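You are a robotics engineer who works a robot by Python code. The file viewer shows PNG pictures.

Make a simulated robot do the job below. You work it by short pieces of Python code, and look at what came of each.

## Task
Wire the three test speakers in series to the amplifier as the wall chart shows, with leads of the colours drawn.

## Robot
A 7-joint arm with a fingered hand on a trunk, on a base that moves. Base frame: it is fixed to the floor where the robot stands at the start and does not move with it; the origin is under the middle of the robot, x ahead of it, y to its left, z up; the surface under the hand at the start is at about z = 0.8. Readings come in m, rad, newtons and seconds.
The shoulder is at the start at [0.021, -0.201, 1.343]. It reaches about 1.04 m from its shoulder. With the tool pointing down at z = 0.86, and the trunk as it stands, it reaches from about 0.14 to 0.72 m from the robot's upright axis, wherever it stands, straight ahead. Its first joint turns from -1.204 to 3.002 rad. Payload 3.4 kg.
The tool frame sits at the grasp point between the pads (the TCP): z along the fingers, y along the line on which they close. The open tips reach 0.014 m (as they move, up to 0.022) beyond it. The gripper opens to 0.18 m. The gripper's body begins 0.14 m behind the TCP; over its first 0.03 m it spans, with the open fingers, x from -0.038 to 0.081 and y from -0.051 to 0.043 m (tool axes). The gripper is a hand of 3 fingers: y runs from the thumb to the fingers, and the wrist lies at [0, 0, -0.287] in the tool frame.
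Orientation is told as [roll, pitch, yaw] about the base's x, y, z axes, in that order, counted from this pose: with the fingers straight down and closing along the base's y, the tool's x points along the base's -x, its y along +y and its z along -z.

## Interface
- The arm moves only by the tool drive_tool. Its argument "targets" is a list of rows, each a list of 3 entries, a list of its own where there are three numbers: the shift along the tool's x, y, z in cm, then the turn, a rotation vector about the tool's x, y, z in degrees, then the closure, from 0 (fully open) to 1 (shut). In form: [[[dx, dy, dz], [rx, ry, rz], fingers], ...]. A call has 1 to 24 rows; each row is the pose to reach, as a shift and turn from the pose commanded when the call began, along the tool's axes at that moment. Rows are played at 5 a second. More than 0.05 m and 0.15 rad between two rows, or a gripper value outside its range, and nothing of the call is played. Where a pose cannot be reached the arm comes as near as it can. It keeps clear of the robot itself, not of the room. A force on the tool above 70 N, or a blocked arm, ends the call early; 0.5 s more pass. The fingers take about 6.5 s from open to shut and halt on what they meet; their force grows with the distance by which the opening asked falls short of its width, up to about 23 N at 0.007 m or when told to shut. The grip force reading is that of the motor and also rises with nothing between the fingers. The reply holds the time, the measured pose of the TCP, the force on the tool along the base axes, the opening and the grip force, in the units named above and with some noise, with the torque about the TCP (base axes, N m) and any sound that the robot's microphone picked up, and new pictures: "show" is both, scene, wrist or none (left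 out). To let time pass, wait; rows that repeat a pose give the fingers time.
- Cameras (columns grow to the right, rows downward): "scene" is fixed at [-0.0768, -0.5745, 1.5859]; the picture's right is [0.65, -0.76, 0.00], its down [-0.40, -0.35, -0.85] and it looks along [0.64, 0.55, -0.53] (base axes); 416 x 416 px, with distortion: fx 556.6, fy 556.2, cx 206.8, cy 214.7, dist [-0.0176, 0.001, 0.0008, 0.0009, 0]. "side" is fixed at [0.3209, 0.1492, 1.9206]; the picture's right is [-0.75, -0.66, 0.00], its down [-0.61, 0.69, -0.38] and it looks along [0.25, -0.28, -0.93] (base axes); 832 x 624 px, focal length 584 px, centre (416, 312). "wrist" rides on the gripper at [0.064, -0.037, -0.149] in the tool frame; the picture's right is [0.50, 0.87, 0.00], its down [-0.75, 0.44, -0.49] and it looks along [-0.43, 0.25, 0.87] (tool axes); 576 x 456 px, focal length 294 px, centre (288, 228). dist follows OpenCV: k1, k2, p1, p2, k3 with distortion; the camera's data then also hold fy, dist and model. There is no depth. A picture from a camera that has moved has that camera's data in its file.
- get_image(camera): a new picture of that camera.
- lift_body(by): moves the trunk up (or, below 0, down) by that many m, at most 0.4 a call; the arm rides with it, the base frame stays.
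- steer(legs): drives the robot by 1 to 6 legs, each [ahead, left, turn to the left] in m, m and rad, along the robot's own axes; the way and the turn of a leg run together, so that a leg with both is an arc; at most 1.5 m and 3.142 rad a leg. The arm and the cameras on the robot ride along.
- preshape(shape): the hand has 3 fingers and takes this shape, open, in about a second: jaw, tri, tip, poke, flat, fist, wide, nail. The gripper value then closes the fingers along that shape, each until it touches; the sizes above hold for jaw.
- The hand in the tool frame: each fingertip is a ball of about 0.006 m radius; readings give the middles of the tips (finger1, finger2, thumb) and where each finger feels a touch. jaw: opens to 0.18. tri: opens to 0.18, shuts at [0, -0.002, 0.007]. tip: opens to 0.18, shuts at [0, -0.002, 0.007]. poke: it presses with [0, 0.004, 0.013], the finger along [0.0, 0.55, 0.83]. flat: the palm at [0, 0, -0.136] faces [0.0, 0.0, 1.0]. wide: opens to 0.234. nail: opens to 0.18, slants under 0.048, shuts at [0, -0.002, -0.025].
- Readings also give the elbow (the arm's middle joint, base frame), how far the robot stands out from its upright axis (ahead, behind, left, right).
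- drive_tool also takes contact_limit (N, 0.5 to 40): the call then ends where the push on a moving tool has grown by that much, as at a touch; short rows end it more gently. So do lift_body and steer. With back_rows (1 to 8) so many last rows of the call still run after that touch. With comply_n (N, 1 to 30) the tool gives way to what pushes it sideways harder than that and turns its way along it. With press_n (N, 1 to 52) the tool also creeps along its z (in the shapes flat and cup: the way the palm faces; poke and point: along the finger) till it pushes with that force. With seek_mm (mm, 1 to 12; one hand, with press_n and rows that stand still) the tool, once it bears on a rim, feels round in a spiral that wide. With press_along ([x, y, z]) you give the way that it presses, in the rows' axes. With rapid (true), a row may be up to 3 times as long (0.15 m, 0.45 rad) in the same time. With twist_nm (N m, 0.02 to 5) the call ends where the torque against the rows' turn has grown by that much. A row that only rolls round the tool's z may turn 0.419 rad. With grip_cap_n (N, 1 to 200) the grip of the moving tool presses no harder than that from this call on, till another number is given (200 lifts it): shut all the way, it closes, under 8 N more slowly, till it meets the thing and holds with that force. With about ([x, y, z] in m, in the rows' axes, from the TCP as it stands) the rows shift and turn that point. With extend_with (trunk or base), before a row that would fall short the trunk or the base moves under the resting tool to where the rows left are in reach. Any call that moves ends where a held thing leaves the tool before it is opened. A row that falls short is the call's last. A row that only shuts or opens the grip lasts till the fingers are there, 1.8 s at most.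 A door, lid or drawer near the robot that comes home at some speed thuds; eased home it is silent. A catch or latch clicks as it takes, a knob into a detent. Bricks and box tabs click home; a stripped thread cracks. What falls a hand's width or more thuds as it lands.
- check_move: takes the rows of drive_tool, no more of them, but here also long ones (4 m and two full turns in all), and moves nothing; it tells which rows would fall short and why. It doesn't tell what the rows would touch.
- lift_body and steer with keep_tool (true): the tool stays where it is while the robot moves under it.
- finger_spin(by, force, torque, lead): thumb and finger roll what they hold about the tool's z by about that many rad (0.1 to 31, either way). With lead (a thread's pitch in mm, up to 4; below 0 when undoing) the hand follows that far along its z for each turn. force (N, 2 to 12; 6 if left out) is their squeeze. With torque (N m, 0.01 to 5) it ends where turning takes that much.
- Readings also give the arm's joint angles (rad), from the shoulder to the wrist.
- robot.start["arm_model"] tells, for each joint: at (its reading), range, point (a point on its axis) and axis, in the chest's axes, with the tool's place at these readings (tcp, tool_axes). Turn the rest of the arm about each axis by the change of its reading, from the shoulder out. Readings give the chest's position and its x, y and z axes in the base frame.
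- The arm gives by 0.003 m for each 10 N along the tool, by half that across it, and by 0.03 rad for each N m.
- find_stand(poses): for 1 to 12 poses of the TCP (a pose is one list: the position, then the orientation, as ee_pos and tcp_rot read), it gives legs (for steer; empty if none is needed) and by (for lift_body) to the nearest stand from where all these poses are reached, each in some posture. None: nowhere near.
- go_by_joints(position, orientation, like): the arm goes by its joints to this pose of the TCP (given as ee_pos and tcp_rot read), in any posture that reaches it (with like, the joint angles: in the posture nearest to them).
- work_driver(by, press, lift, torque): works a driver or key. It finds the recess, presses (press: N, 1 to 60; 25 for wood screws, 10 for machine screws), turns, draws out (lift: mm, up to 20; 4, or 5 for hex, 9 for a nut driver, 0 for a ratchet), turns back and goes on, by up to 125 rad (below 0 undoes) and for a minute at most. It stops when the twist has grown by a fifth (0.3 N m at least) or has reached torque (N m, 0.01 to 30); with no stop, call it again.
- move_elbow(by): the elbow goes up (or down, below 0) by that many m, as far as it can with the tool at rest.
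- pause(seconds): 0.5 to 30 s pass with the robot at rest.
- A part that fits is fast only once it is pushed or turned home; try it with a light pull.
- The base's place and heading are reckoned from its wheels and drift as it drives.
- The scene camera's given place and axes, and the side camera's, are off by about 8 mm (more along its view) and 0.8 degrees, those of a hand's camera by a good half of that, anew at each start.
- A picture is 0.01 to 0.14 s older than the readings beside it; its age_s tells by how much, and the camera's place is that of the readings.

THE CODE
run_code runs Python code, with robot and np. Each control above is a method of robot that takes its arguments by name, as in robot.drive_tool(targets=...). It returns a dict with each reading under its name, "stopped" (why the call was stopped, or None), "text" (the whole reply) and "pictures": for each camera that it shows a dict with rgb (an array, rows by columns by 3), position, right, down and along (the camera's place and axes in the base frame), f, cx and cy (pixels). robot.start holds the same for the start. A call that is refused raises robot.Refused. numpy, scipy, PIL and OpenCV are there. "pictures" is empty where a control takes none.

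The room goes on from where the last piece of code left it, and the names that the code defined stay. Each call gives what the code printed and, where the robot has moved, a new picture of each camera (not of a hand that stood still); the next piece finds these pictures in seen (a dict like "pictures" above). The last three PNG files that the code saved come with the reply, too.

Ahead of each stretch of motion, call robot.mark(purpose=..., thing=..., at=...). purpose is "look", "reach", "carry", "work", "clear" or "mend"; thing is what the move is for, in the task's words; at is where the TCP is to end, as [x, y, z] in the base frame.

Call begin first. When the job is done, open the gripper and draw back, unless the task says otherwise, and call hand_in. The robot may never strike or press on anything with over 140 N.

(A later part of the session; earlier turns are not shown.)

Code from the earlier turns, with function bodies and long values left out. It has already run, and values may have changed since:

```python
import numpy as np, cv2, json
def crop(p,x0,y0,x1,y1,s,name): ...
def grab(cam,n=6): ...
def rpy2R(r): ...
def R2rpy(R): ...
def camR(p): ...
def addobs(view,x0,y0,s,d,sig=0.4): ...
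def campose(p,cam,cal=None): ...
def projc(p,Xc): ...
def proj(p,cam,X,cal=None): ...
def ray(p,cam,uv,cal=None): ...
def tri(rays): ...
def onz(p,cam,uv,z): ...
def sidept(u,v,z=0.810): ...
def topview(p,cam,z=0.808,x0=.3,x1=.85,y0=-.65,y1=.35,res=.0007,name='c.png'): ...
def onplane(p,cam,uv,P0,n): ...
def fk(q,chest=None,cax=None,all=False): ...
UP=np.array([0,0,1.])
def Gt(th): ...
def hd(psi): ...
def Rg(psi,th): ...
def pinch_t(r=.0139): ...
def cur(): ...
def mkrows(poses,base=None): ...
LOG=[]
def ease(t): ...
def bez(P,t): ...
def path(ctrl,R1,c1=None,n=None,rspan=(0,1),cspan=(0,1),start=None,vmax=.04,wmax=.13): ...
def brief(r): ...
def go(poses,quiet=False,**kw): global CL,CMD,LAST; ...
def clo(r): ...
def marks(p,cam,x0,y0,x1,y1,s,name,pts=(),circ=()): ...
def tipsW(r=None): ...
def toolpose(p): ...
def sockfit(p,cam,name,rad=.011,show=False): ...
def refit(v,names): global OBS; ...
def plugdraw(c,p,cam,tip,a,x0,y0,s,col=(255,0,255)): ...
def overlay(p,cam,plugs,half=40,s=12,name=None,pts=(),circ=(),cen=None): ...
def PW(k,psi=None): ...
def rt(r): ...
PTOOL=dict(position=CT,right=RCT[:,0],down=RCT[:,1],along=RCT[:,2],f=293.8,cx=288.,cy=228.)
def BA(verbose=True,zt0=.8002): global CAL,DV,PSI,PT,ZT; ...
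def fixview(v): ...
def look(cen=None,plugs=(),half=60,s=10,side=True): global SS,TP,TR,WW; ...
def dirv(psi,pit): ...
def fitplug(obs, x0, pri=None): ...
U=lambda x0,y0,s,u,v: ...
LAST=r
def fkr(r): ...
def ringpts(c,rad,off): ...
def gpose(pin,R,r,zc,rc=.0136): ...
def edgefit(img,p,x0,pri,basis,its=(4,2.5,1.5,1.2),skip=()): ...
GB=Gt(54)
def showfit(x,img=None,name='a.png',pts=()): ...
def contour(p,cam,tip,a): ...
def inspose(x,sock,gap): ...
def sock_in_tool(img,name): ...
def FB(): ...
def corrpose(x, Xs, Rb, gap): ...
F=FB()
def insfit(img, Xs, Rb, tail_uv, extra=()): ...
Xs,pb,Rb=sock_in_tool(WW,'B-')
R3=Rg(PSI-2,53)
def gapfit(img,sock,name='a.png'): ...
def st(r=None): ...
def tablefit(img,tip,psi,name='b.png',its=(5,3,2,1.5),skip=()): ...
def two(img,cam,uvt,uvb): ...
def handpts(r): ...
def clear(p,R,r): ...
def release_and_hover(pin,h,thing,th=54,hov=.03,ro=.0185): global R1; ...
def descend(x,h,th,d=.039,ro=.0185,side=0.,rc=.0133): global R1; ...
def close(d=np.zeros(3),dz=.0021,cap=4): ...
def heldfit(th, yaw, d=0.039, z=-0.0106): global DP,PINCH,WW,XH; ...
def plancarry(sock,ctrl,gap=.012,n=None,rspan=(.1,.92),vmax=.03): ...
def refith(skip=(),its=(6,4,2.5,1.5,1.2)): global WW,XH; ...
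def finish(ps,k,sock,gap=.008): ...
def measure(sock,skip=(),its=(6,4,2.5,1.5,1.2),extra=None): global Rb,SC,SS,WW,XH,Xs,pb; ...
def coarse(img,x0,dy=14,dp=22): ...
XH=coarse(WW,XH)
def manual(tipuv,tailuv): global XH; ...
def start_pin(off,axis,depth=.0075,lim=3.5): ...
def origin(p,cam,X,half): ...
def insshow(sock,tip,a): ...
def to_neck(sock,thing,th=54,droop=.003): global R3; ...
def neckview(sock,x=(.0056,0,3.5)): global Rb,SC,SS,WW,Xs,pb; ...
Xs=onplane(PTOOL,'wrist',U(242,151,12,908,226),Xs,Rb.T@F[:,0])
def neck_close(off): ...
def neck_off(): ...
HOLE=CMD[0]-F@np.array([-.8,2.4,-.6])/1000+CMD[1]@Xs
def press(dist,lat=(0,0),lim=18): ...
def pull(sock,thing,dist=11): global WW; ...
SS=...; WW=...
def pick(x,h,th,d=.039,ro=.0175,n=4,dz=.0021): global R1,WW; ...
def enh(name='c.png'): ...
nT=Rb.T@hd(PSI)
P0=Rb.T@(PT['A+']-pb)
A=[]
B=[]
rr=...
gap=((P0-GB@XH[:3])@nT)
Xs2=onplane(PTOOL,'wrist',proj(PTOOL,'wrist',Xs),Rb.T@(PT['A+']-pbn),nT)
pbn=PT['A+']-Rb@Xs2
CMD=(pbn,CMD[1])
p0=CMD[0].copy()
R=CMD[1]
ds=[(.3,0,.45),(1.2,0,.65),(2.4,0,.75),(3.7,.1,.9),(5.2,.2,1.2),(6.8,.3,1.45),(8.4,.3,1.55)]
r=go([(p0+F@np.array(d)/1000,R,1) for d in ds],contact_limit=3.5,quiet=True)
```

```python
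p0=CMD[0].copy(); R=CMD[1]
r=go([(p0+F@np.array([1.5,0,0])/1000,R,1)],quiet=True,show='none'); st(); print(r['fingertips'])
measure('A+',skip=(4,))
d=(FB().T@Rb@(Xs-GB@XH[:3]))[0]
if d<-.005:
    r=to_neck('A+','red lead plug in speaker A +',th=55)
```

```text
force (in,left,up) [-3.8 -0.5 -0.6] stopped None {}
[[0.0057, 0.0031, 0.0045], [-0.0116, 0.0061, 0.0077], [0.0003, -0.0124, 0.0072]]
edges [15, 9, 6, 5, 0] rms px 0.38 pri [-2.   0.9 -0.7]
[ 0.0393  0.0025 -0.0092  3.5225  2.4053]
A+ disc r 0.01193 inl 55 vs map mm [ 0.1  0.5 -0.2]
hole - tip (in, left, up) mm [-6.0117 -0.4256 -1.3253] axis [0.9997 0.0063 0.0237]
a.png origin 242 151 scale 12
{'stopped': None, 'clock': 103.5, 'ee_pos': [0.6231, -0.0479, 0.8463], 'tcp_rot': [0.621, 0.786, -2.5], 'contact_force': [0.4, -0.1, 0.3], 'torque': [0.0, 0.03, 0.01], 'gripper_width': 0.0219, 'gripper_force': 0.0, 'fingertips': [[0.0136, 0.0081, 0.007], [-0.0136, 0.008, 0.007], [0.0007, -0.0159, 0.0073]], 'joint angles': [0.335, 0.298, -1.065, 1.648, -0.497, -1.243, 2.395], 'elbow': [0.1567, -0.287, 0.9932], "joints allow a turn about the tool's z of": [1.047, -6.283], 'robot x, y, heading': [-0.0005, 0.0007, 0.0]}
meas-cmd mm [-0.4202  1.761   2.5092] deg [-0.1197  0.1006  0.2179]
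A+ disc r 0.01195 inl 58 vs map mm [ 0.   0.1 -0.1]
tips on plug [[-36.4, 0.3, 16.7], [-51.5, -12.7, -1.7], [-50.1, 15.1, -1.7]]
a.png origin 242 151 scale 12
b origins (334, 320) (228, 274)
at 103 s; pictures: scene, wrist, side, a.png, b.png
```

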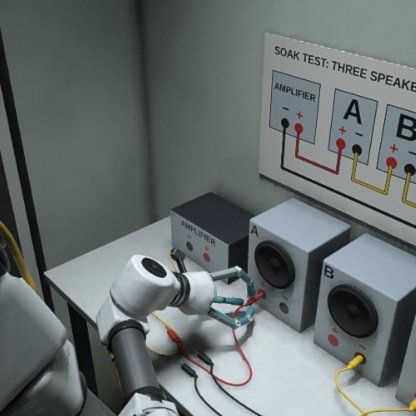

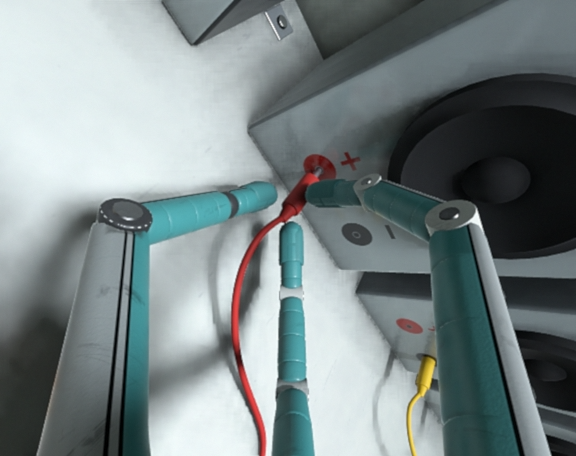

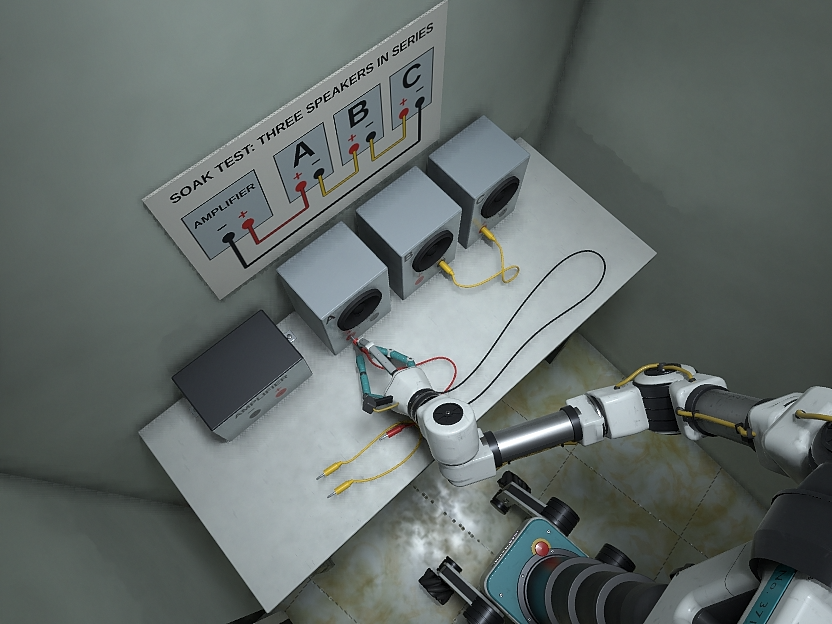

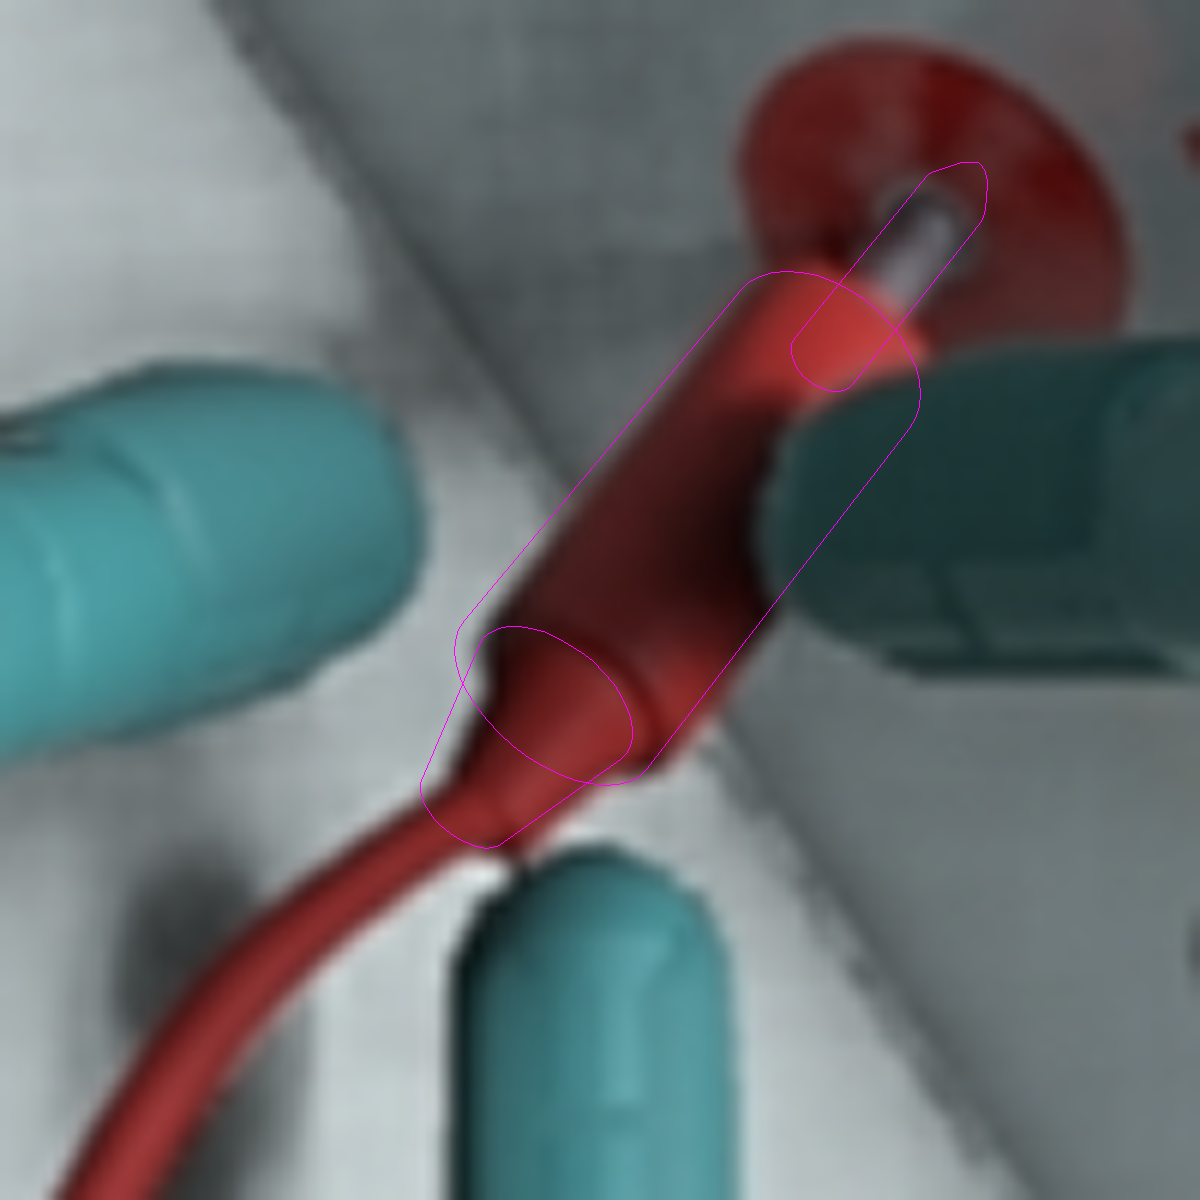

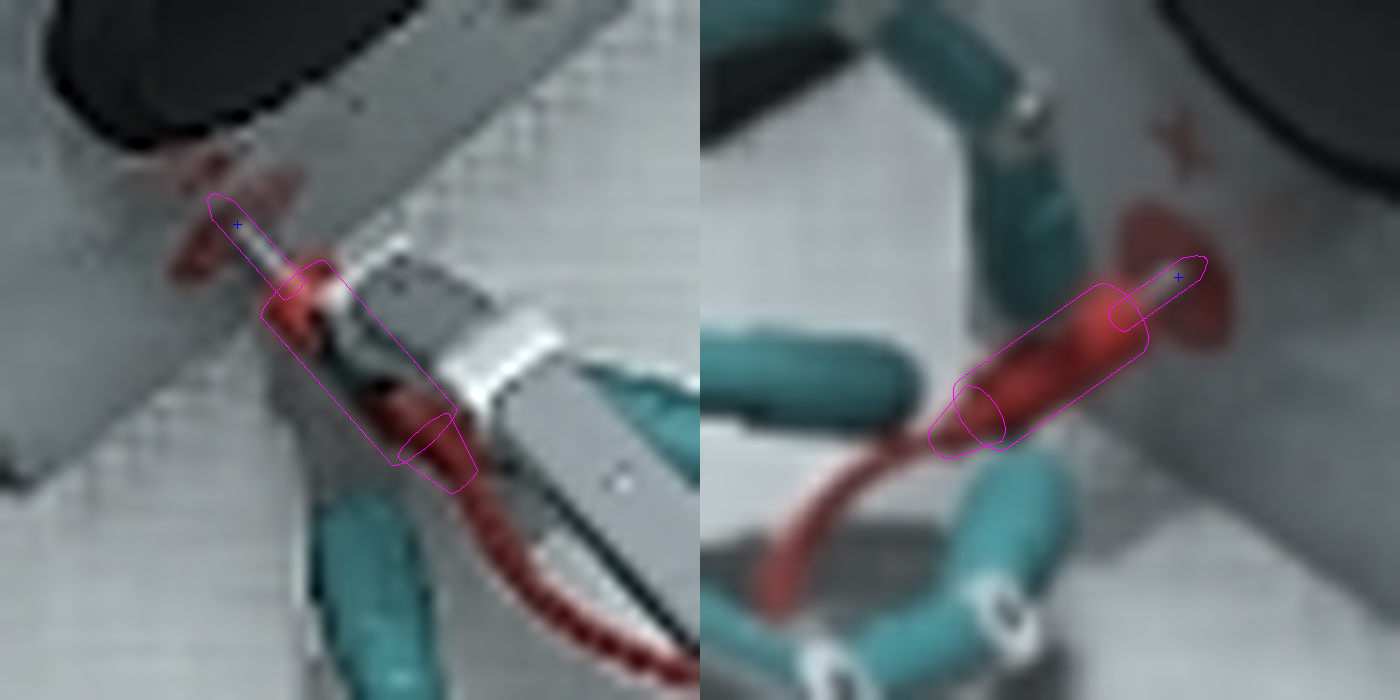

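```python
x,res,tip,a=insfit(WW,Xs,Rb,U(242,151,12,497,806),[('front',U(242,151,12,866,282),1)])
off=F.T@Rb@(tip-a*.0498-pinch_t(.011))*1000
print(x,res.round(1),off)
def seat(sock,thing,off):
    global HOLE
    HOLE=CMD[0]+CMD[1]@Xs
    robot.mark(purpose='work',thing=thing+', press it home',at=(CMD[0]+F@np.array([.02,0,.002])).tolist())
    r=neck_close(off); o=neck_off(); print('neck off',o*1000,r['touch'])
    p0=CMD[0].copy()
    rows=[(p0+F@np.array([d/1000,o[1]*w,(o[2]-.0003)*w]),R3,1) for d,w in [(.8,.4),(1.8,.8),(3,1),(4.5,1),(6,1),(7.5,1),(9,1)]]
    r=go(rows,contact_limit=14,grip_cap_n=8,quiet=True); st(); print(r['fingertips'],r['touch'])
    return r
if np.abs(off).max()<3:
    r=seat('A+','red lead plug in speaker A +',off)
    WW,_=grab('wrist',3); gapfit(WW,'A+')
```

```text
[0.0066 0.9062 2.2274] [-0.  -0.1  1.2  1.   0.1  0.1] [ 0.7973 -1.6176  1.0073]
{'stopped': None, 'clock': 106.0, 'ee_pos': [0.621, -0.0509, 0.8462], 'tcp_rot': [0.622, 0.788, -2.5], 'contact_force': [-3.0, -0.3, 1.9], 'mean force': [-1.81, -0.14, 1.4], 'torque': [0.01, 0.01, 0.04], 'gripper_width': 0.0038, 'gripper_force': 0.0, 'fingertips': [[0.0029, 0.0014, 0.0076], [-0.0066, 0.0032, 0.0069], [0.0001, -0.0093, 0.0078]], 'touch': [None, None, [0.0003, -0.0057, 0.0095]], 'joint angles': [0.335, 0.302, -1.061, 1.656, -0.494, -1.246, 2.389], 'elbow': [0.1559, -0.2902, 0.9934], "joints allow a turn about the tool's z of": [1.047, -6.283], 'robot x, y, heading': [-0.0005, 0.0007, 0.0]}
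meas-cmd mm [-3.124   0.4604  1.4019] deg [-0.0837 -0.0154  0.1773]
force (in,left,up) [-1.8 -0.3  1.4] stopped None {}
neck off [42.1524 -0.3626  0.899 ] [None, None, [0.0003, -0.0057, 0.0095]]
force (in,left,up) [-4.1 -0.4  2.9] stopped stopped in row 7: the force on the tool changed by as much as was asked; the commanded pose now lies on the row's line, as far along as the tool got {}
[[0.0009, 0.0025, 0.007], [-0.0092, 0.0042, 0.0068], [0.0003, -0.0072, 0.0065]] [None, [-0.0086, 0.0014, 0.0128], [-0.0021, -0.0059, 0.0112]]
A+ disc r 0.01194 inl 78 vs map [0.1 0.7 1.3] gap mm 2.6 [-1.6  5.9  3.   4.4  4.9  4.7  5.   2.5  2.4 -1.1  1. ]
at 108 s; pictures: scene, wrist, side, a.png
```

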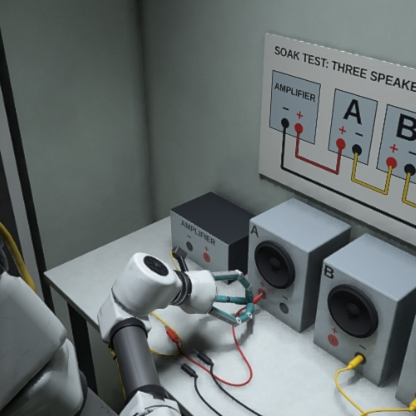

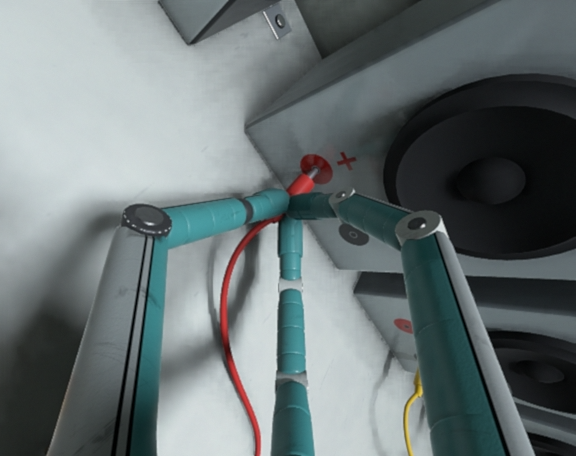

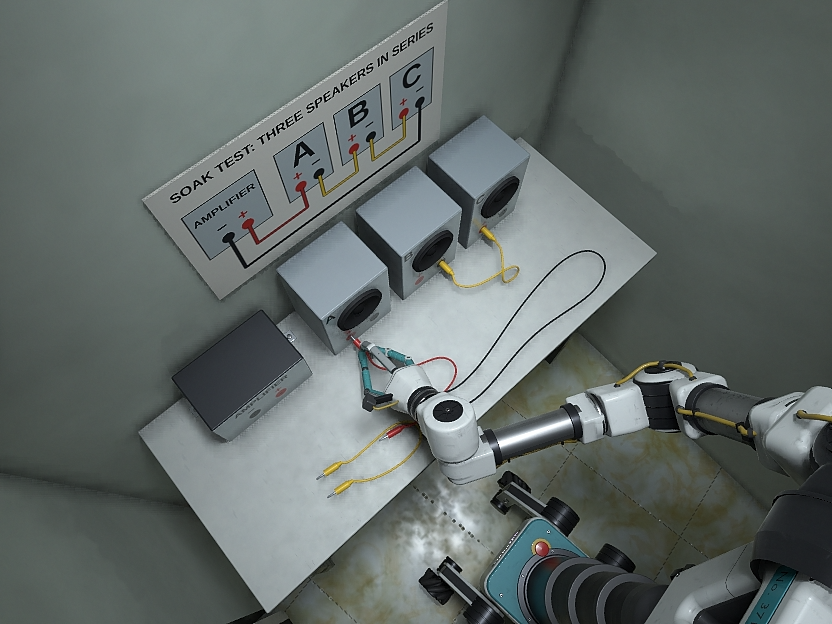

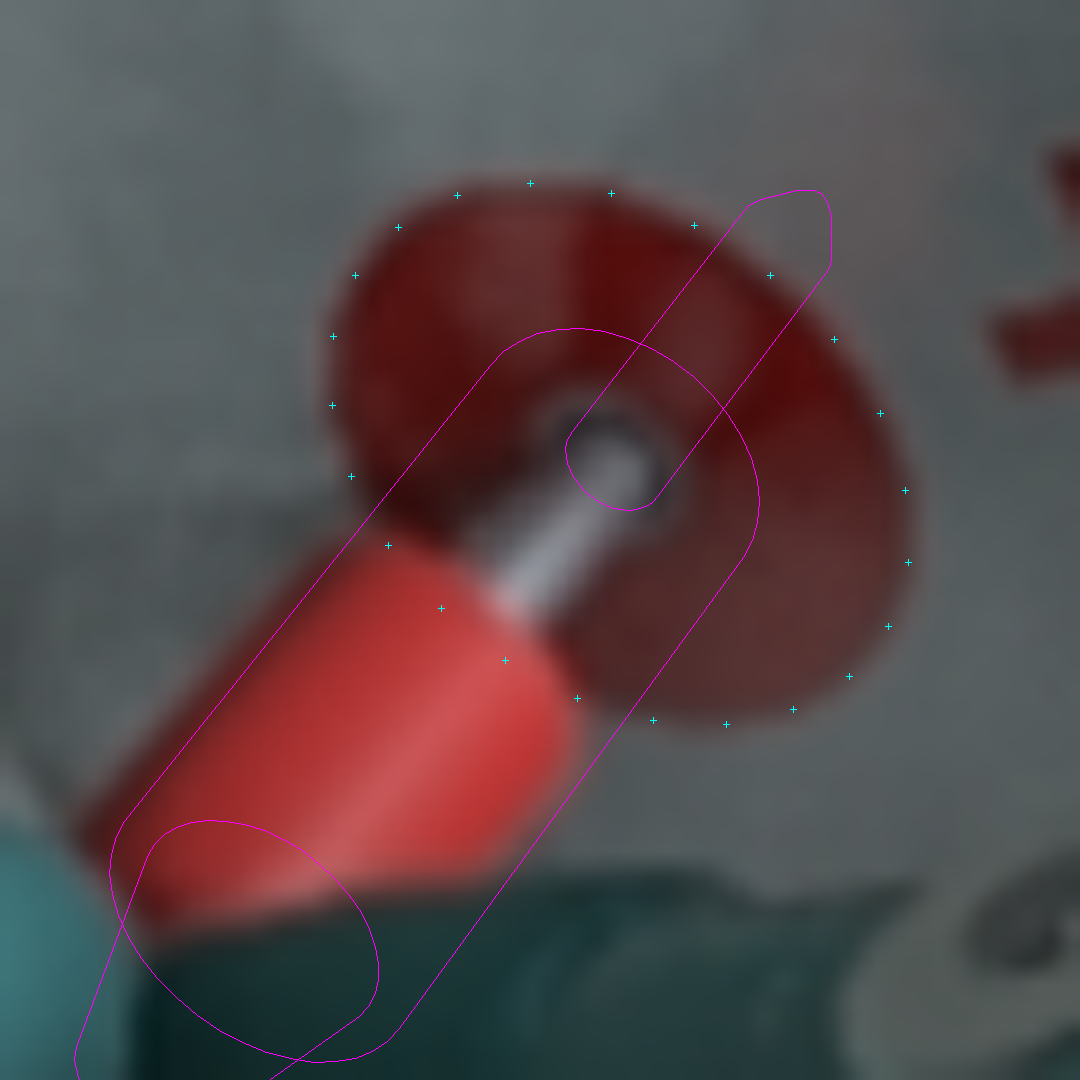

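```python
print(LAST['text'])
neckview('A+',x=(.004,-3,8))
```

```text
clock: 108.3
ee_pos: [0.6253, -0.0503, 0.8472]
tcp_rot: [0.612, 0.784, -2.504]
contact_force: [-4.1, 0.1, 2.9]
torque: [0.05, 0.01, -0.05]
gripper_width: 0.0019
gripper_force: 7.2
shape: jaw
fingertips: [[0.0009, 0.0025, 0.007], [-0.0092, 0.0042, 0.0068], [0.0003, -0.0072, 0.0065]]
touch: [-, [-0.0086, 0.0014, 0.0128], [-0.0021, -0.0059, 0.0112]]
joint angles: [0.344, 0.304, -1.065, 1.655, -0.475, -1.248, 2.388]
elbow: [0.1598, -0.2881, 0.9938]
joints allow a turn about the tool's z of: [1.047, -6.283]
trunk travel left (down, up): [-0.449, 0.093]
robot x, y, heading: [-0.0004, 0.0007, 0.0]
stands out: [0.638, 0.256, 0.239, 0.37]
chest position: [0.0032, -0.0025, 1.3442]
chest axes: [[1.0, 0.0, -0.0058], [0.0, 1.0, 0.0024], [0.0058, -0.0024, 1.0]]
stopped in row 7: the force on the tool changed by as much as was asked; the commanded pose now lies on the row's line, as far along as the tool got
A+ disc r 0.01194 inl 79 vs map mm [0.1 0.6 1.7]
tips on plug [[-40.6, -4.6, 9.7], [-46.0, -11.2, 4.0], [-44.8, 3.4, 6.1]]
a.png origin 242 151 scale 12
b origins (334, 320) (228, 274)
at 108 s; pictures: a.png, b.png
```

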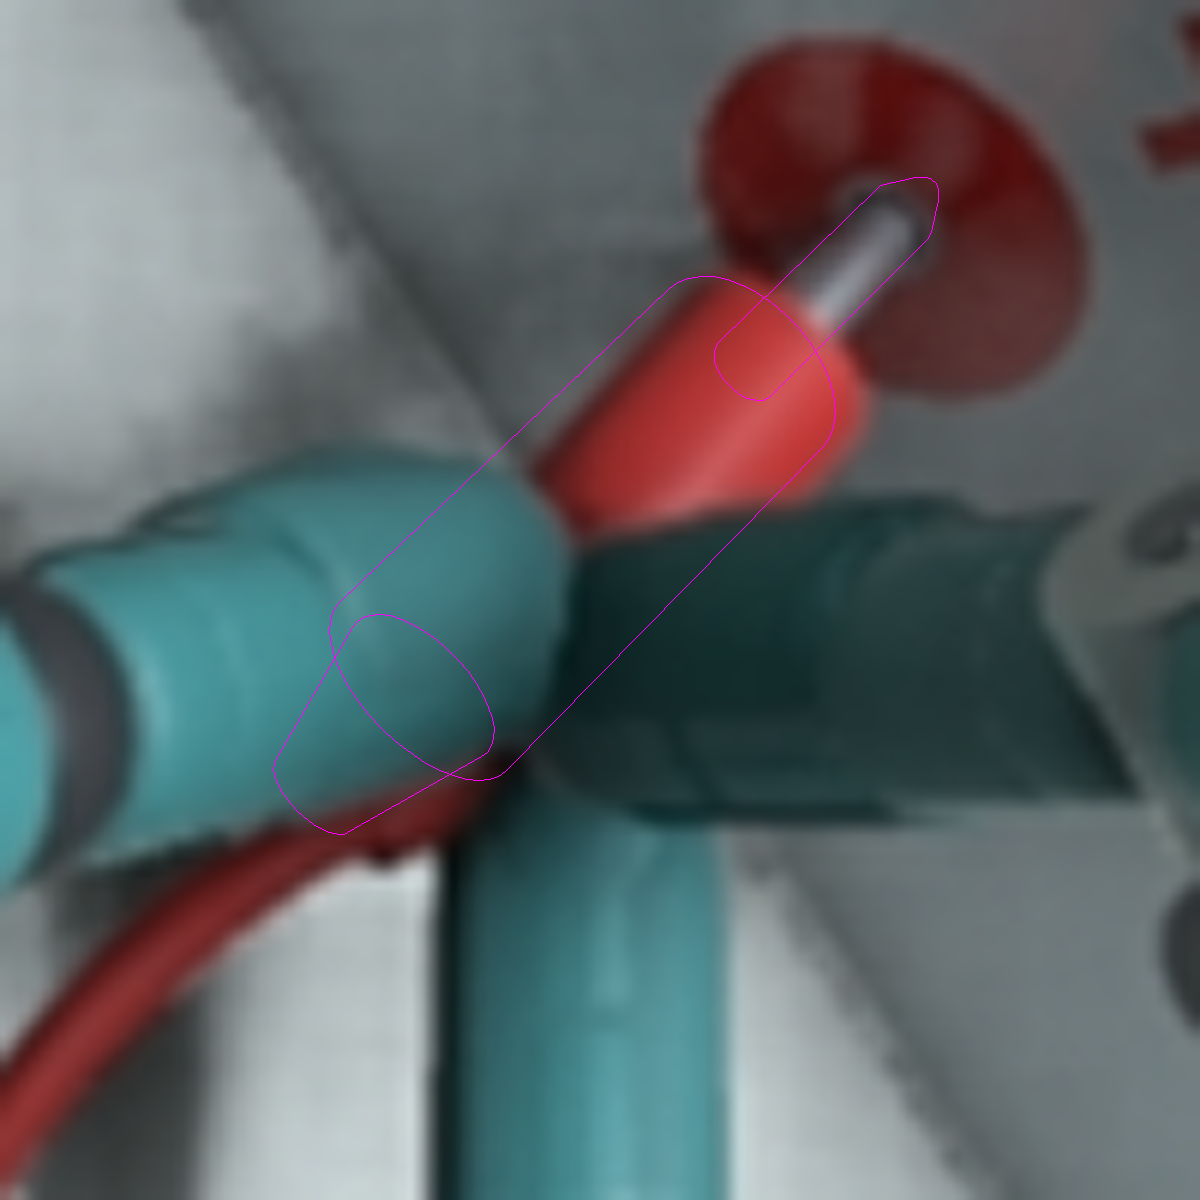

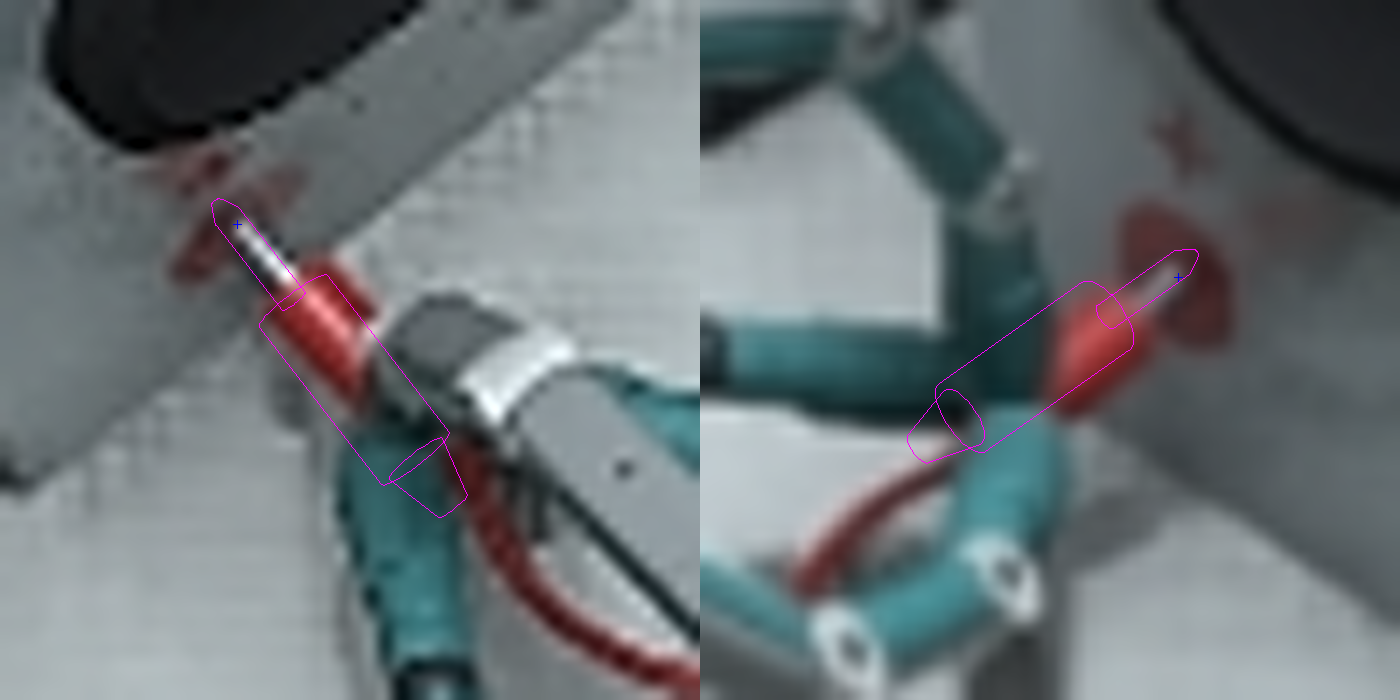

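```python
x,res,tip,a=insfit(WW,Xs,Rb,U(242,151,12,357,803),[('front',U(242,151,12,810,310),.7),((SS,'side'),U(334,320,14,470,490),1.0)])
print(x,res.round(1)); insshow('A+',tip,a)
for i in list(range(11,17))+list(range(28,34))+list(range(len(LOG)-3,len(LOG))):
    q=LOG[i]; print(i,q['clock'],(F.T@(np.array(q['ee_pos'])-PT['B-'])*1000).round(1),(F.T@np.array(q['contact_force'])).round(1),q['gripper_force'],q['fingertips'],q.get('touch'))
```

```text
[ 0.0055 -0.8731  7.4504] [ 0.   0.1  0.   0.2 -1.  -0.1 -0.1  0.5]
tips on plug [[-42.3, -3.2, 9.3], [-47.9, -9.7, 3.7], [-46.2, 4.9, 5.7]]
a.png origin 242 151 scale 12
b origins (334, 320) (228, 274)
11 30.8 [-44.9  -0.7   7.6] [ 0.1 -0.2  0.3] 0.0 [[0.0148, 0.0085, 0.0074], [-0.0162, 0.0083, 0.0074], [-0.0005, -0.0172, 0.0069]] None
12 33.8 [-48.4   0.1   5.4] [-1.6  1.1  0.4] 3.6 [[0.0081, 0.006, 0.0069], [-0.0089, 0.0053, 0.0073], [0.0003, -0.0094, 0.0076]] [[0.0073, 0.0036, 0.0129], [-0.0056, 0.0009, 0.0077], [0.0001, -0.0058, 0.0099]]
13 35.4 [-41.    0.1   7.6] [-6.1  0.9  2.2] 4.5 [[0.0082, 0.005, 0.0071], [-0.0089, 0.0053, 0.0073], [0.0003, -0.0094, 0.0076]] [[0.0067, 0.0031, 0.0117], [-0.0066, 0.0007, 0.0071], [-0.0003, -0.006, 0.0089]]
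14 36.8 [-36.3   1.2   8.8] [-13.8   1.8   2.5] 5.2 [[0.0071, 0.0041, 0.0055], [-0.0089, 0.0042, 0.0057], [0.0003, -0.0094, 0.0076]] [[0.0061, 0.0028, 0.0127], [-0.0059, 0.0018, 0.0078], [-0.0002, -0.0075, 0.0091]]
15 38.4 [-32.6   1.7   9.1] [-15.1   0.    2.9] 4.9 [[0.0065, 0.0044, 0.006], [-0.0089, 0.0042, 0.0057], [-0.0002, -0.011, 0.0076]] [[0.0053, 0.0023, 0.0129], [-0.0064, 0.0012, 0.0083], [0.0004, -0.0067, 0.0093]]
16 39.4 [-34.3   1.2   9.3] [-2.5  1.   1.2] 5.1 [[0.0084, 0.0041, 0.0066], [-0.0077, 0.0036, 0.0062], [-0.0009, -0.0102, 0.0073]] [[0.0054, 0.0028, 0.0123], [-0.0062, 0.0011, 0.0071], [0.0001, -0.006, 0.0088]]
28 72.8 [ -34.2 -119.    13.6] [-1.4  1.1  1. ] 2.9 [[0.0047, 0.0017, 0.005], [-0.008, 0.0057, 0.0059], [0.0002, -0.009, 0.0065]] [None, [-0.0091, 0.0017, 0.0121], [-0.0034, -0.0063, 0.0078]]
29 74.7 [ -46.6 -119.5    5.7] [ 1.4 -0.4 -0.1] 0.0 [[0.013, 0.0081, 0.0074], [-0.0132, 0.0081, 0.0074], [-0.001, -0.0158, 0.0073]] None
30 76.4 [ -47.7 -116.3    5.5] [-0.7 -0.5  1.2] 3.4 [[0.0089, 0.0055, 0.0058], [-0.0071, 0.0047, 0.0056], [0.0002, -0.0133, 0.0071]] [[0.008, 0.0027, 0.0111], [-0.003, 0.0019, 0.0083], [-0.0006, -0.008, 0.006]]
31 78.2 [ -40.7 -123.1    5.9] [-3.8 -0.6 -0.1] 5.1 [[0.009, 0.0048, 0.0055], [-0.0065, 0.0029, 0.0062], [-0.0003, -0.0118, 0.0056]] [[0.0079, 0.0017, 0.0119], [-0.0032, 0.0021, 0.0086], [0.0004, -0.0085, 0.0069]]
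32 80.1 [ -32.1 -122.3    7.1] [-13.5   0.2   2.8] 5.0 [[0.0076, 0.0047, 0.0052], [-0.0073, 0.003, 0.0068], [0.0003, -0.0128, 0.0061]] [[0.0077, 0.0024, 0.0118], [-0.0042, 0.0012, 0.0081], [0.0006, -0.0091, 0.0083]]
33 81.4 [ -34.8 -121.2    7. ] [ 2.3 -0.2  1.7] 7.7 [[0.0083, 0.0049, 0.0054], [-0.0054, 0.0039, 0.0076], [-0.0001, -0.0126, 0.0056]] [[0.0084, 0.0018, 0.0119], [-0.0018, 0.0015, 0.0081], [-0.0008, -0.0083, 0.0068]]
43 103.5 [-46.7 241.8   7.5] [ 0.4 -0.1  0.3] 0.0 [[0.0136, 0.0081, 0.007], [-0.0136, 0.008, 0.007], [0.0007, -0.0159, 0.0073]] None
44 106.0 [-48.4 238.5   7.4] [-2.9 -0.6  1.9] 0.0 [[0.0029, 0.0014, 0.0076], [-0.0066, 0.0032, 0.0069], [0.0001, -0.0093, 0.0078]] [None, None, [0.0003, -0.0057, 0.0095]]
45 108.3 [-44.2 239.6   8.4] [-4.1 -0.4  2.9] 7.2 [[0.0009, 0.0025, 0.007], [-0.0092, 0.0042, 0.0068], [0.0003, -0.0072, 0.0065]] [None, [-0.0086, 0.0014, 0.0128], [-0.0021, -0.0059, 0.0112]]
at 108 s; pictures: a.png, b.png
```

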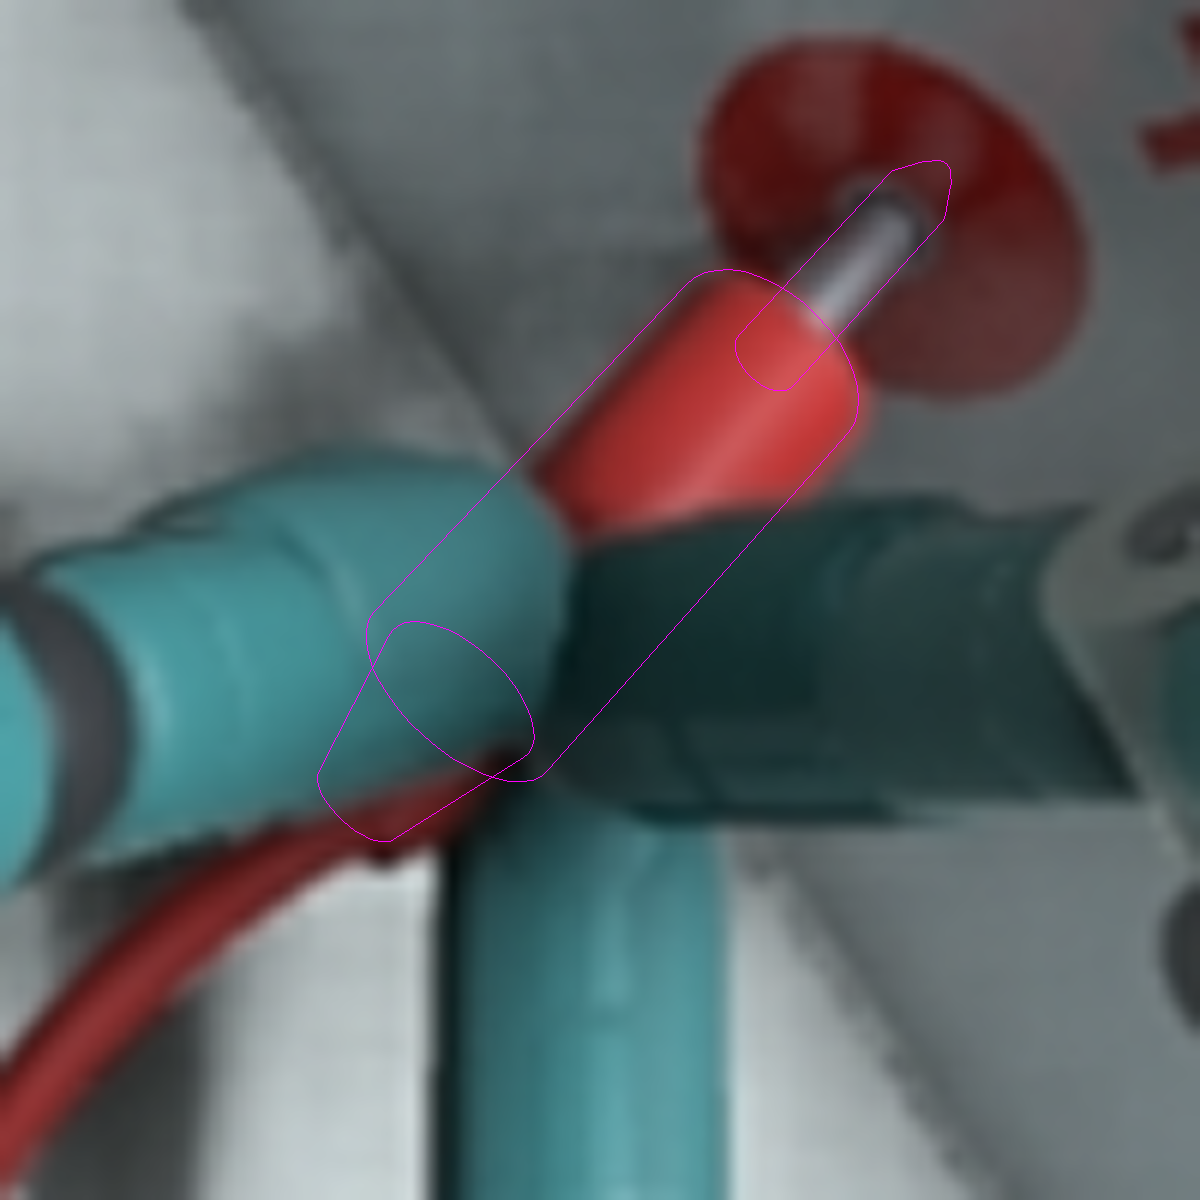

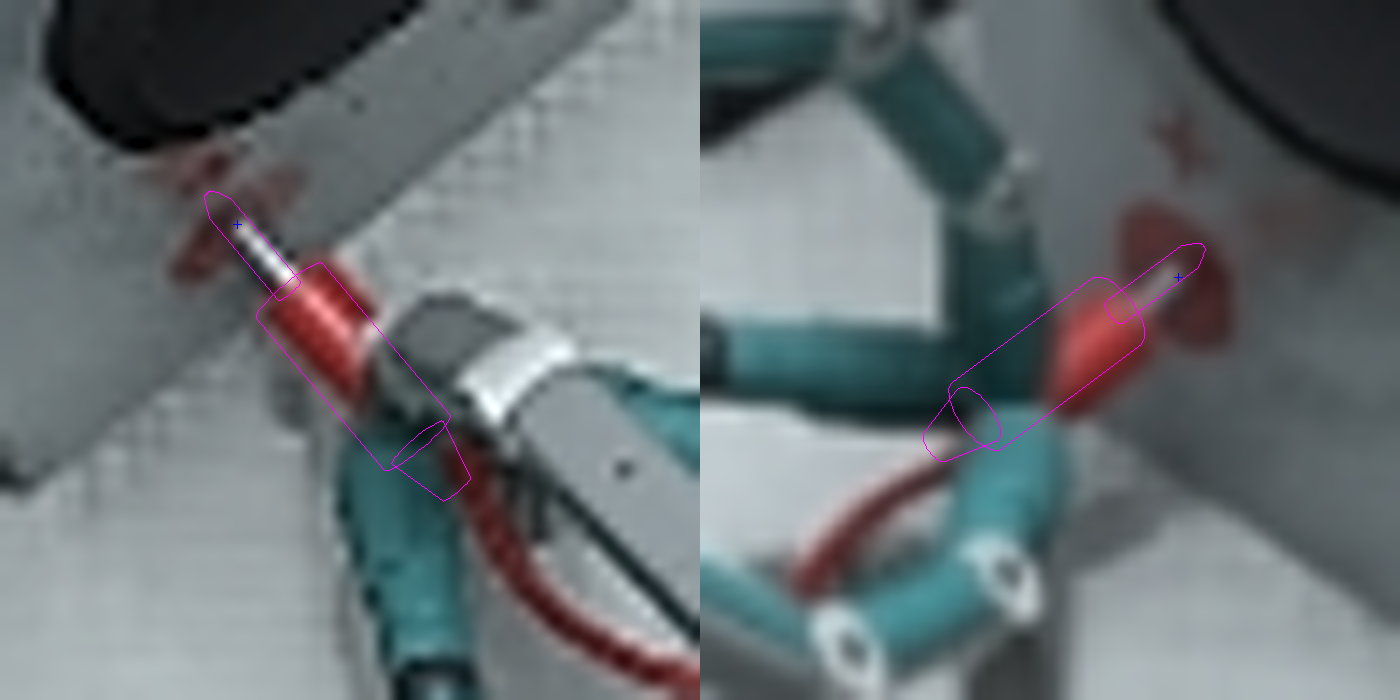

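```python
CMD=(PT['A+']-Rb@Xs,R3); p0=CMD[0].copy()
p3=PT['A+']-F[:,0]*.0452-UP*.0045-R3@pinch_t(.011); print(F.T@(p0-PT['A+'])*1000,F.T@(p3-PT['A+'])*1000)
robot.mark(purpose='mend',thing='red lead plug in speaker A +, take its neck lower',at=p3.tolist())
c=clo(.0152)
r=go([(p0,R3,c),(p0+(p3-p0)*np.array([.7,.7,.3]),R3,c),(p3,R3,c)],grip_cap_n=5); st()
neckview('A+',x=(.005,0,5))
```

```text
[-44.5614  -0.7186   6.8723] [-47.7778   0.09     4.0204]
{'stopped': None, 'clock': 110.6, 'ee_pos': [0.621, -0.0504, 0.8441], 'tcp_rot': [0.625, 0.791, -2.498], 'contact_force': [-0.4, -0.9, 0.6], 'torque': [0.03, -0.01, -0.02], 'gripper_width': 0.0194, 'gripper_force': 0.1, 'fingertips': [[0.0136, 0.0079, 0.0071], [-0.0132, 0.0081, 0.0066], [0.0003, -0.0162, 0.007]], 'joint angles': [0.335, 0.305, -1.068, 1.651, -0.501, -1.239, 2.403], 'elbow': [0.1591, -0.2894, 0.9952], "joints allow a turn about the tool's z of": [1.047, -6.283], 'robot x, y, heading': [-0.0005, 0.0007, 0.0]}
meas-cmd mm [-0.9099 -0.7525  1.351 ] deg [-0.0779 -0.2256  0.1697]
force (in,left,up) [-0.3 -0.9  0.6] stopped None {}
A+ disc r 0.01204 inl 62 vs map mm [-0.  -0.  -1.5]
tips on plug [[-36.9, -0.8, 17.9], [-52.6, -13.9, 0.5], [-51.6, 13.9, -0.2]]
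a.png origin 242 151 scale 12
b origins (334, 320) (228, 274)
at 111 s; pictures: scene, wrist, side, a.png, b.png
```

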